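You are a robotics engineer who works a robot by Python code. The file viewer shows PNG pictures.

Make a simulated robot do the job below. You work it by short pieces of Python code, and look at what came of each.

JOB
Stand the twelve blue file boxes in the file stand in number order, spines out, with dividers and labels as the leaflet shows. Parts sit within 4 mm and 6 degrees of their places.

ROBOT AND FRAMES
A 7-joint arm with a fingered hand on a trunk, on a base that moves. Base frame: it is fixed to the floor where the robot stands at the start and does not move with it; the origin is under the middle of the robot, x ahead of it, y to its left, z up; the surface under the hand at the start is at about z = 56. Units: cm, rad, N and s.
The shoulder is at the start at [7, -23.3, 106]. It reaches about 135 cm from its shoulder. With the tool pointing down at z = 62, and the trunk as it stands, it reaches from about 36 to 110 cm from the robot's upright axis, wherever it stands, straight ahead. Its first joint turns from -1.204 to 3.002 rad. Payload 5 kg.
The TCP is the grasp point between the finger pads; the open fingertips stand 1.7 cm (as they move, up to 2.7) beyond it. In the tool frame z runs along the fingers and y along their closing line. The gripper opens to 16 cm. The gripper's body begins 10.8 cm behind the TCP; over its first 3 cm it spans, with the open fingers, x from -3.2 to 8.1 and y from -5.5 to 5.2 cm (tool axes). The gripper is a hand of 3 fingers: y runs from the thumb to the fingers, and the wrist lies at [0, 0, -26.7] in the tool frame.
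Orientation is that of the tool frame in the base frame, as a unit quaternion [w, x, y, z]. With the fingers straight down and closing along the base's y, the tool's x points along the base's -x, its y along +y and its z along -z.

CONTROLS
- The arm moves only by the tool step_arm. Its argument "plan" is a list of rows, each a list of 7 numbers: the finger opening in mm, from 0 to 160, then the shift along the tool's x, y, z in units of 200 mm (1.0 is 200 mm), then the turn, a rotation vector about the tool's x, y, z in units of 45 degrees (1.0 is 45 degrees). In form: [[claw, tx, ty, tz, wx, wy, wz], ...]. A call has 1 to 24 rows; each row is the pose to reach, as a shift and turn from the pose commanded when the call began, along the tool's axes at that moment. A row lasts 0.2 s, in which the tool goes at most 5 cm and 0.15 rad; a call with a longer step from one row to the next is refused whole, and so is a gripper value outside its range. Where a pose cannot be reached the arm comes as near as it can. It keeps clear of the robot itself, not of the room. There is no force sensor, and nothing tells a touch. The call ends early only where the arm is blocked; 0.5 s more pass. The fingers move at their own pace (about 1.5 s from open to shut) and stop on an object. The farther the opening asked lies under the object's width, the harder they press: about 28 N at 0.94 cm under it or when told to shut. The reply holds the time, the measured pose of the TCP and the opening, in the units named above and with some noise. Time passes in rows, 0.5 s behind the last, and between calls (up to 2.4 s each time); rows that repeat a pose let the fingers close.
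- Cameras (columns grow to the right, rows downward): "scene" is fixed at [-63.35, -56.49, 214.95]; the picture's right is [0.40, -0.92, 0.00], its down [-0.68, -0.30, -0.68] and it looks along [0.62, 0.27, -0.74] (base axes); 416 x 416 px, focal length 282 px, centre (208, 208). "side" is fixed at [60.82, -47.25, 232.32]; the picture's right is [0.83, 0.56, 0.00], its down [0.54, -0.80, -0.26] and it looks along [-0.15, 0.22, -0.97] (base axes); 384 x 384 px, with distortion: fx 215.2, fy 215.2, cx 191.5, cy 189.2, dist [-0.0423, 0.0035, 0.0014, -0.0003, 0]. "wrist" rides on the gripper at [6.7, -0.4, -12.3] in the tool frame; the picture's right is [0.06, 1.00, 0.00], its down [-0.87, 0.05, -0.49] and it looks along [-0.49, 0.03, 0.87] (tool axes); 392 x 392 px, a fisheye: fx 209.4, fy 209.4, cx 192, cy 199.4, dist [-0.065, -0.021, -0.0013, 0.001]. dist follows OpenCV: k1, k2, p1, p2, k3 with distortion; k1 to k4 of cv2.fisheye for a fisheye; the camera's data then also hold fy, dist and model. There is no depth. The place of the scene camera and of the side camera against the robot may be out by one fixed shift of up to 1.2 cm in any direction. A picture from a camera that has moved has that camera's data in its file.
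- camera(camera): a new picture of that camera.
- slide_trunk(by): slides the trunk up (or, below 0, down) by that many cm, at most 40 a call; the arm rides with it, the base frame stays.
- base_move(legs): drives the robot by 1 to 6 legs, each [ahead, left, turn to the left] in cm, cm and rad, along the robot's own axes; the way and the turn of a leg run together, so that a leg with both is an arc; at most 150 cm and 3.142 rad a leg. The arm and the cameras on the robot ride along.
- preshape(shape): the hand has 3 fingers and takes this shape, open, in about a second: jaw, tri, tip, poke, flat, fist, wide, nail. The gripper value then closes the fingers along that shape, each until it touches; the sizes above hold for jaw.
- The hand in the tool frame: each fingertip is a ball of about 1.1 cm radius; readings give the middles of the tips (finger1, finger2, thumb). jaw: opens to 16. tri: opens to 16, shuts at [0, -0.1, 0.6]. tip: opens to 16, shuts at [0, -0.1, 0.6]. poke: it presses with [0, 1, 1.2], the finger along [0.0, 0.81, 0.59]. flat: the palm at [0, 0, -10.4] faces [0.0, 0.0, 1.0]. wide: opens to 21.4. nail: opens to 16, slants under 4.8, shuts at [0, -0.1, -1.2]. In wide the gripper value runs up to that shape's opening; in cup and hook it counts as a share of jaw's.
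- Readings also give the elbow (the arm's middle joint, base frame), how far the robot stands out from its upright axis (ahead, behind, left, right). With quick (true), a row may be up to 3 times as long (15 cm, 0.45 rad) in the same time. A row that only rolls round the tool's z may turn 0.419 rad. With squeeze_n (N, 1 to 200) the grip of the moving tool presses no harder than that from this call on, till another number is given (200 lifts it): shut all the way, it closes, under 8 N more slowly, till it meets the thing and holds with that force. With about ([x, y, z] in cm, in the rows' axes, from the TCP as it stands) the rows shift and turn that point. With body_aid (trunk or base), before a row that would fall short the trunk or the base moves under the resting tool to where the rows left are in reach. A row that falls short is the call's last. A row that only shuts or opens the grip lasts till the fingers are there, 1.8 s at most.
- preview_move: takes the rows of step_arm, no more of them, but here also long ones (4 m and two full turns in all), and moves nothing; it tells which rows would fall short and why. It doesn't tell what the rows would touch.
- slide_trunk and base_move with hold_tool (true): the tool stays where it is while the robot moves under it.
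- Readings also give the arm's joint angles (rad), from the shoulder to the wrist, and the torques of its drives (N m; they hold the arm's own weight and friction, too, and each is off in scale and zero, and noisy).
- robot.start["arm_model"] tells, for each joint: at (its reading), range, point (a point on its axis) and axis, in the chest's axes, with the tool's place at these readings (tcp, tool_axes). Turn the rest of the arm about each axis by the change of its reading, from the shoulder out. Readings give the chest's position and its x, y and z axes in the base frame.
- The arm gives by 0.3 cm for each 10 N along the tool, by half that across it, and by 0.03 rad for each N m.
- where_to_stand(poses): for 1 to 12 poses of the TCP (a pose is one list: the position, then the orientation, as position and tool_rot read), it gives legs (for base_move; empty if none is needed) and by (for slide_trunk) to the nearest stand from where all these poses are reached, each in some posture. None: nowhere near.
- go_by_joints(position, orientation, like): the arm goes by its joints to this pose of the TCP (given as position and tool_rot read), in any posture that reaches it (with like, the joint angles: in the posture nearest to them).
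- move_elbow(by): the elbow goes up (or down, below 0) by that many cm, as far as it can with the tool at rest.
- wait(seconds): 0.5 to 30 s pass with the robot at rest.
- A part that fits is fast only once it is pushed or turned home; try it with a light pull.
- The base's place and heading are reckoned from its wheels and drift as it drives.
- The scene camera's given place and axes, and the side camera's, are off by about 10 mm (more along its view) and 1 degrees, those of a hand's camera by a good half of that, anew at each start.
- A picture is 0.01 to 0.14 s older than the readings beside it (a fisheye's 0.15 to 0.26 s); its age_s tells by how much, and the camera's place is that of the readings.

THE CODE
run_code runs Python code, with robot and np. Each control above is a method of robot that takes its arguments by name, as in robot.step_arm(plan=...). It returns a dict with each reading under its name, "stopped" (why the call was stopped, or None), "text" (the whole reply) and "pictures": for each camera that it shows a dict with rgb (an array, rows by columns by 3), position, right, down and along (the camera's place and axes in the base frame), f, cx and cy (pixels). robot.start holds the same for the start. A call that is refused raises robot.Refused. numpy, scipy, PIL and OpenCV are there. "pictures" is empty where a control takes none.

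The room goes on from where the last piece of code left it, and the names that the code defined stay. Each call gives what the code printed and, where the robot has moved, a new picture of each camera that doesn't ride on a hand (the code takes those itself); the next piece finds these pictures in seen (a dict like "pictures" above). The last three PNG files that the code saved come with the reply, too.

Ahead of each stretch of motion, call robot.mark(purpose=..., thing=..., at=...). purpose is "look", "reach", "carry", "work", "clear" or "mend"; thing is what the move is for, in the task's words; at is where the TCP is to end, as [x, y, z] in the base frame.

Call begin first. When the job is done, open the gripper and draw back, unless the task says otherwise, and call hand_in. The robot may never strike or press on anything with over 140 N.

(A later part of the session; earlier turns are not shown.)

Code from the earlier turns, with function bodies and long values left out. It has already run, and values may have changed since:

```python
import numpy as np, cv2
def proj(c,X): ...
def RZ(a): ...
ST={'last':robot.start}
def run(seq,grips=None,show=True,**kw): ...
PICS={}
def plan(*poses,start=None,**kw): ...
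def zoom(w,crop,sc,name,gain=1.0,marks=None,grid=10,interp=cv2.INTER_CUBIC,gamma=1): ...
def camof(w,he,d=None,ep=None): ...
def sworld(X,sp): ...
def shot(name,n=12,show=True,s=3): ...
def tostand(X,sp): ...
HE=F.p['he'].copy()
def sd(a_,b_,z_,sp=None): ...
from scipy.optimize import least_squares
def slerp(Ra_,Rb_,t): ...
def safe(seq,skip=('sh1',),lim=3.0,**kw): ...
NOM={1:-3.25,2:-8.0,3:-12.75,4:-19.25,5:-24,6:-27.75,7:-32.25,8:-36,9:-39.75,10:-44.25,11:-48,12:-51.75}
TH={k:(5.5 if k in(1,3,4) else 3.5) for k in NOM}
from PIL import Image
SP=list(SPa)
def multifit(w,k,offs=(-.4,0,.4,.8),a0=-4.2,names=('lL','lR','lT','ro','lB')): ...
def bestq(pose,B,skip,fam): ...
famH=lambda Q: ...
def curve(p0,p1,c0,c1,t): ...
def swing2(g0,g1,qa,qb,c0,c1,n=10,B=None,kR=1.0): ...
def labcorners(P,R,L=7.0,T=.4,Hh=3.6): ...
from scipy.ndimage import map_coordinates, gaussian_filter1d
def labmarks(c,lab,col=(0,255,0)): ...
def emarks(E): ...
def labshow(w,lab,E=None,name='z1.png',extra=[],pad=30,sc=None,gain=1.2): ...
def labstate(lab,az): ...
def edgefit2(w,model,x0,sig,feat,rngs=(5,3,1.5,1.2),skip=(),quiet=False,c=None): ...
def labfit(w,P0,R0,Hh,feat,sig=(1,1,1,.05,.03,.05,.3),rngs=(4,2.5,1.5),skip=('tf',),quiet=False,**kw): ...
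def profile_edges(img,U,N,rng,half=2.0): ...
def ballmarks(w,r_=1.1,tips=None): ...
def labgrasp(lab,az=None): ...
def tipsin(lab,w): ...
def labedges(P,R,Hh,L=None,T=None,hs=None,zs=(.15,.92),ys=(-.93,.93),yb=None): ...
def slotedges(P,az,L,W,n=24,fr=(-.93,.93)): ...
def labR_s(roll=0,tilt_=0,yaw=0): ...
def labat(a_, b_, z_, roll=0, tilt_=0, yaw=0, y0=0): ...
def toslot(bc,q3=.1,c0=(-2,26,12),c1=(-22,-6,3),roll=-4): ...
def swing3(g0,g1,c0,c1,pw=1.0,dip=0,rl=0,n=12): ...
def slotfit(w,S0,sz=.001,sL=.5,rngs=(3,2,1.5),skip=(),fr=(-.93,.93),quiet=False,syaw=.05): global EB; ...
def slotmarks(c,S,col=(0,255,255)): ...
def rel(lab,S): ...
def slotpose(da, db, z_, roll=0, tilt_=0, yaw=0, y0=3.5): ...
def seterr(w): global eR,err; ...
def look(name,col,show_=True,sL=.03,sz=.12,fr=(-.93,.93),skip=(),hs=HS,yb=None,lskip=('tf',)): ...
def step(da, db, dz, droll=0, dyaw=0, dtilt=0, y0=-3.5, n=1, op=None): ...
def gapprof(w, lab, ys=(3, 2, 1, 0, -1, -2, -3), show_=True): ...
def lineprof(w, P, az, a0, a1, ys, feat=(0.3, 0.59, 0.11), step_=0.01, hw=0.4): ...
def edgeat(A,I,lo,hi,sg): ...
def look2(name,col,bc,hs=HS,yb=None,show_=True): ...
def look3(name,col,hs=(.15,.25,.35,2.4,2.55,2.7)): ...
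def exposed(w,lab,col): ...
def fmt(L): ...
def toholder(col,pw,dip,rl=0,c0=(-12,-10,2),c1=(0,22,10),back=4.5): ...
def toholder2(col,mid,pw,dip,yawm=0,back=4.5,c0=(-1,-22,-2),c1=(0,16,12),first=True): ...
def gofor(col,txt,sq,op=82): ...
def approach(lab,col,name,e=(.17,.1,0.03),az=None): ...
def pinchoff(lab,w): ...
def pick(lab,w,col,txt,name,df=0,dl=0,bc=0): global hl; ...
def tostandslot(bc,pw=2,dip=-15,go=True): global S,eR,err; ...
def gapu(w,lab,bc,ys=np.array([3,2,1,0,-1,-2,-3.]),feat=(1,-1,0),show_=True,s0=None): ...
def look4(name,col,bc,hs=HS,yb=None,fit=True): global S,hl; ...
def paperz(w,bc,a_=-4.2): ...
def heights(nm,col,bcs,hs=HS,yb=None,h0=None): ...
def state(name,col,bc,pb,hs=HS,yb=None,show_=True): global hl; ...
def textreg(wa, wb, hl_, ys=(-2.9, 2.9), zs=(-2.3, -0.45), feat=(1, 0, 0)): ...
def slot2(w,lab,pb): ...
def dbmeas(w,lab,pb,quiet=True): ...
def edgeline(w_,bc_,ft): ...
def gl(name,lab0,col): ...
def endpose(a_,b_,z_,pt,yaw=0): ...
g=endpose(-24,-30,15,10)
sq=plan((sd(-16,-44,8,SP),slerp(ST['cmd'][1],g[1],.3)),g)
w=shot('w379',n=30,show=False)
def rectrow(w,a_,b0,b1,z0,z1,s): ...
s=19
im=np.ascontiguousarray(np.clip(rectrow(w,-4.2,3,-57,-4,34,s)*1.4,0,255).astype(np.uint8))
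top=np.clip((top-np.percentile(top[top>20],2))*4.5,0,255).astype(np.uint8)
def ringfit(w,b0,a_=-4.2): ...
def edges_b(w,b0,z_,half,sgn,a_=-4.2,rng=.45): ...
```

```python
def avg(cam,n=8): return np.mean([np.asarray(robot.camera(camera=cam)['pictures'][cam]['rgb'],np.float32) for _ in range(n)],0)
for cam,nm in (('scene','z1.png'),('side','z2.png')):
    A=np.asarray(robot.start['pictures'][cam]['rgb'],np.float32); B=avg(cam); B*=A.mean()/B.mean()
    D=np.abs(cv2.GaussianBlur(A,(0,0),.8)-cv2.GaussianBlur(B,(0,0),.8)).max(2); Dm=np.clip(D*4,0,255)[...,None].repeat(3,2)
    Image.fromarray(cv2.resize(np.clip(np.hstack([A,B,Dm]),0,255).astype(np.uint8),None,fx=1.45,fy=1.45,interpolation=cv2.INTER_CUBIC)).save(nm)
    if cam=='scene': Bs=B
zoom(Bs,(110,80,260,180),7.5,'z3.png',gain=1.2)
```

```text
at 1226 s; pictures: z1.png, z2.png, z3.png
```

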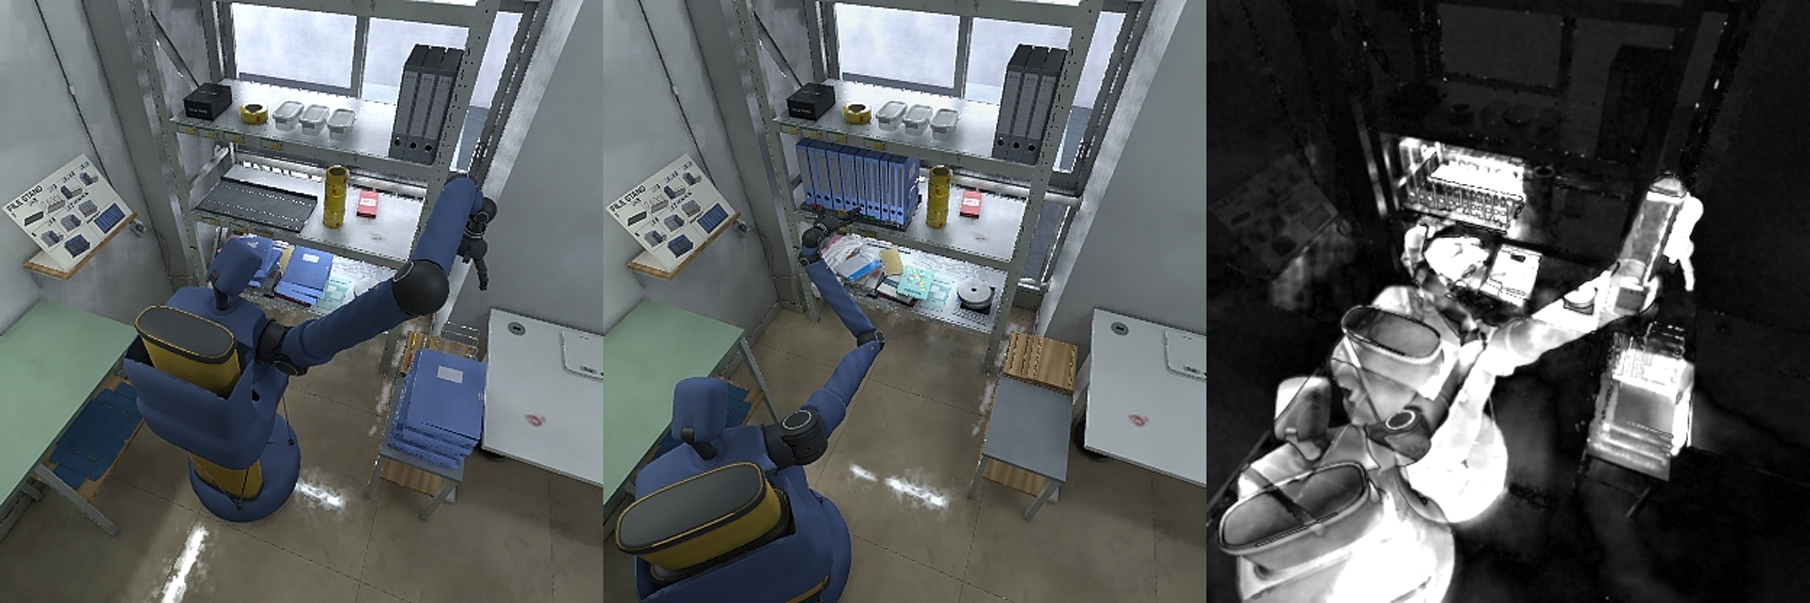

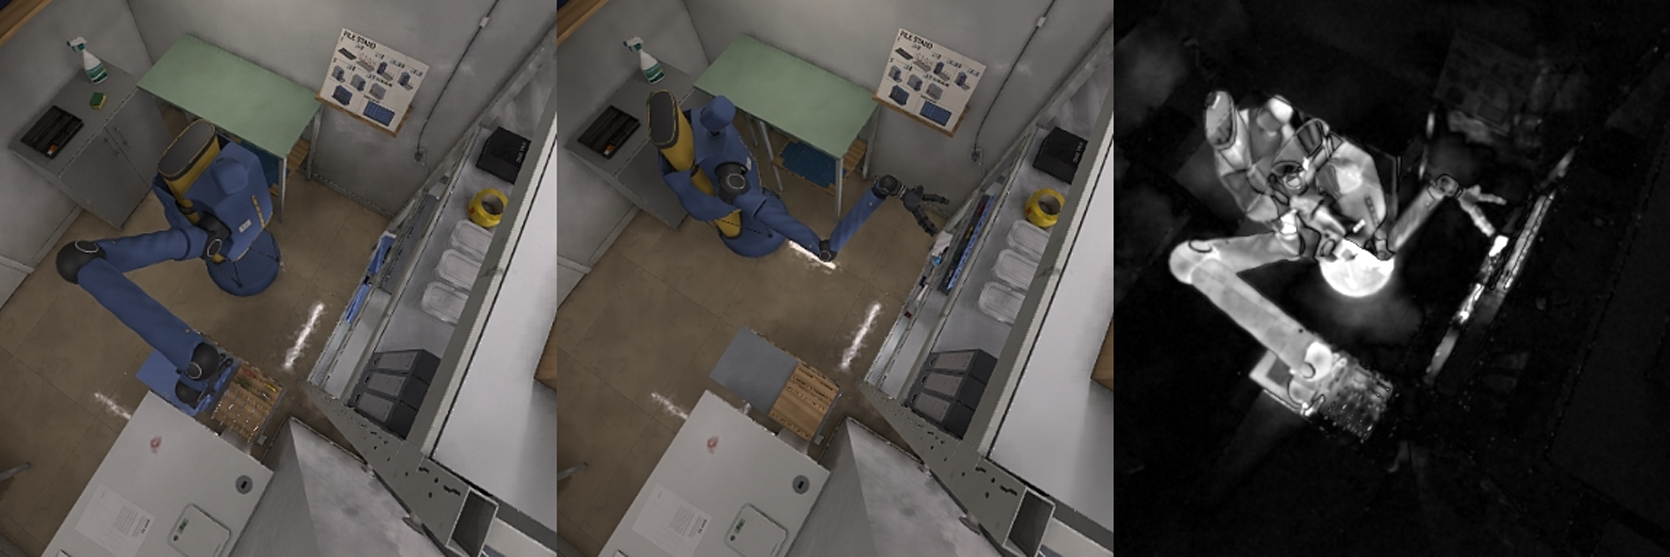

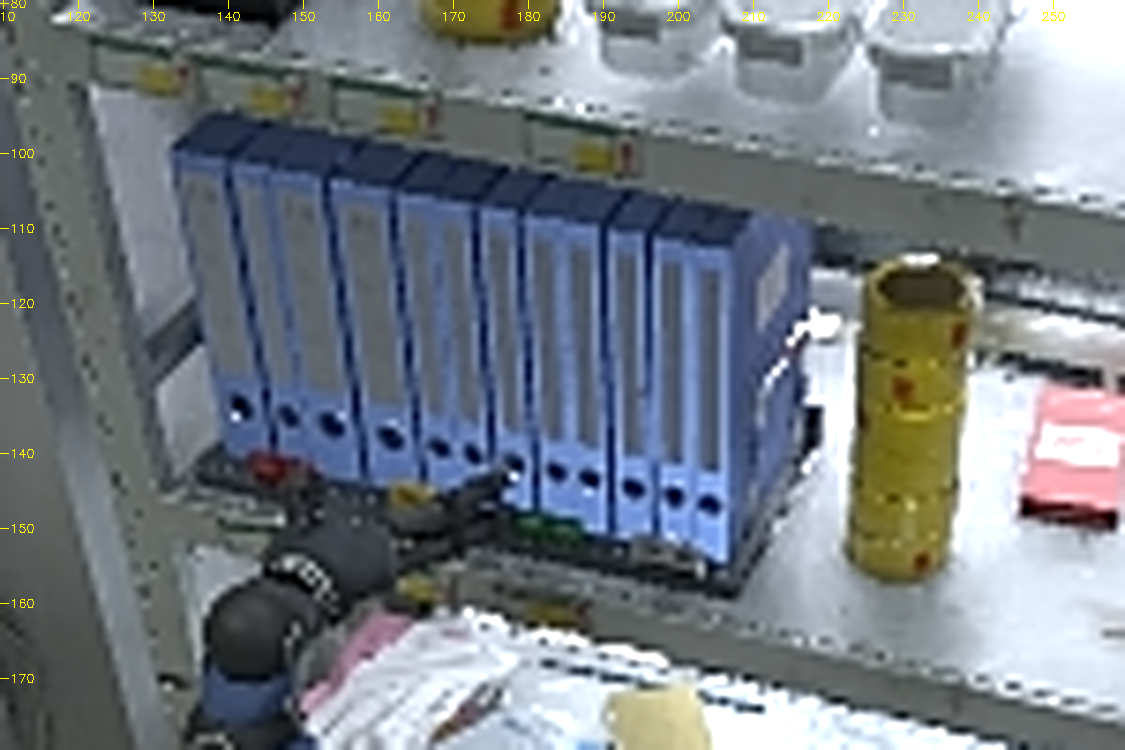

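Request:
hand_in()

```text
Handed in.
```

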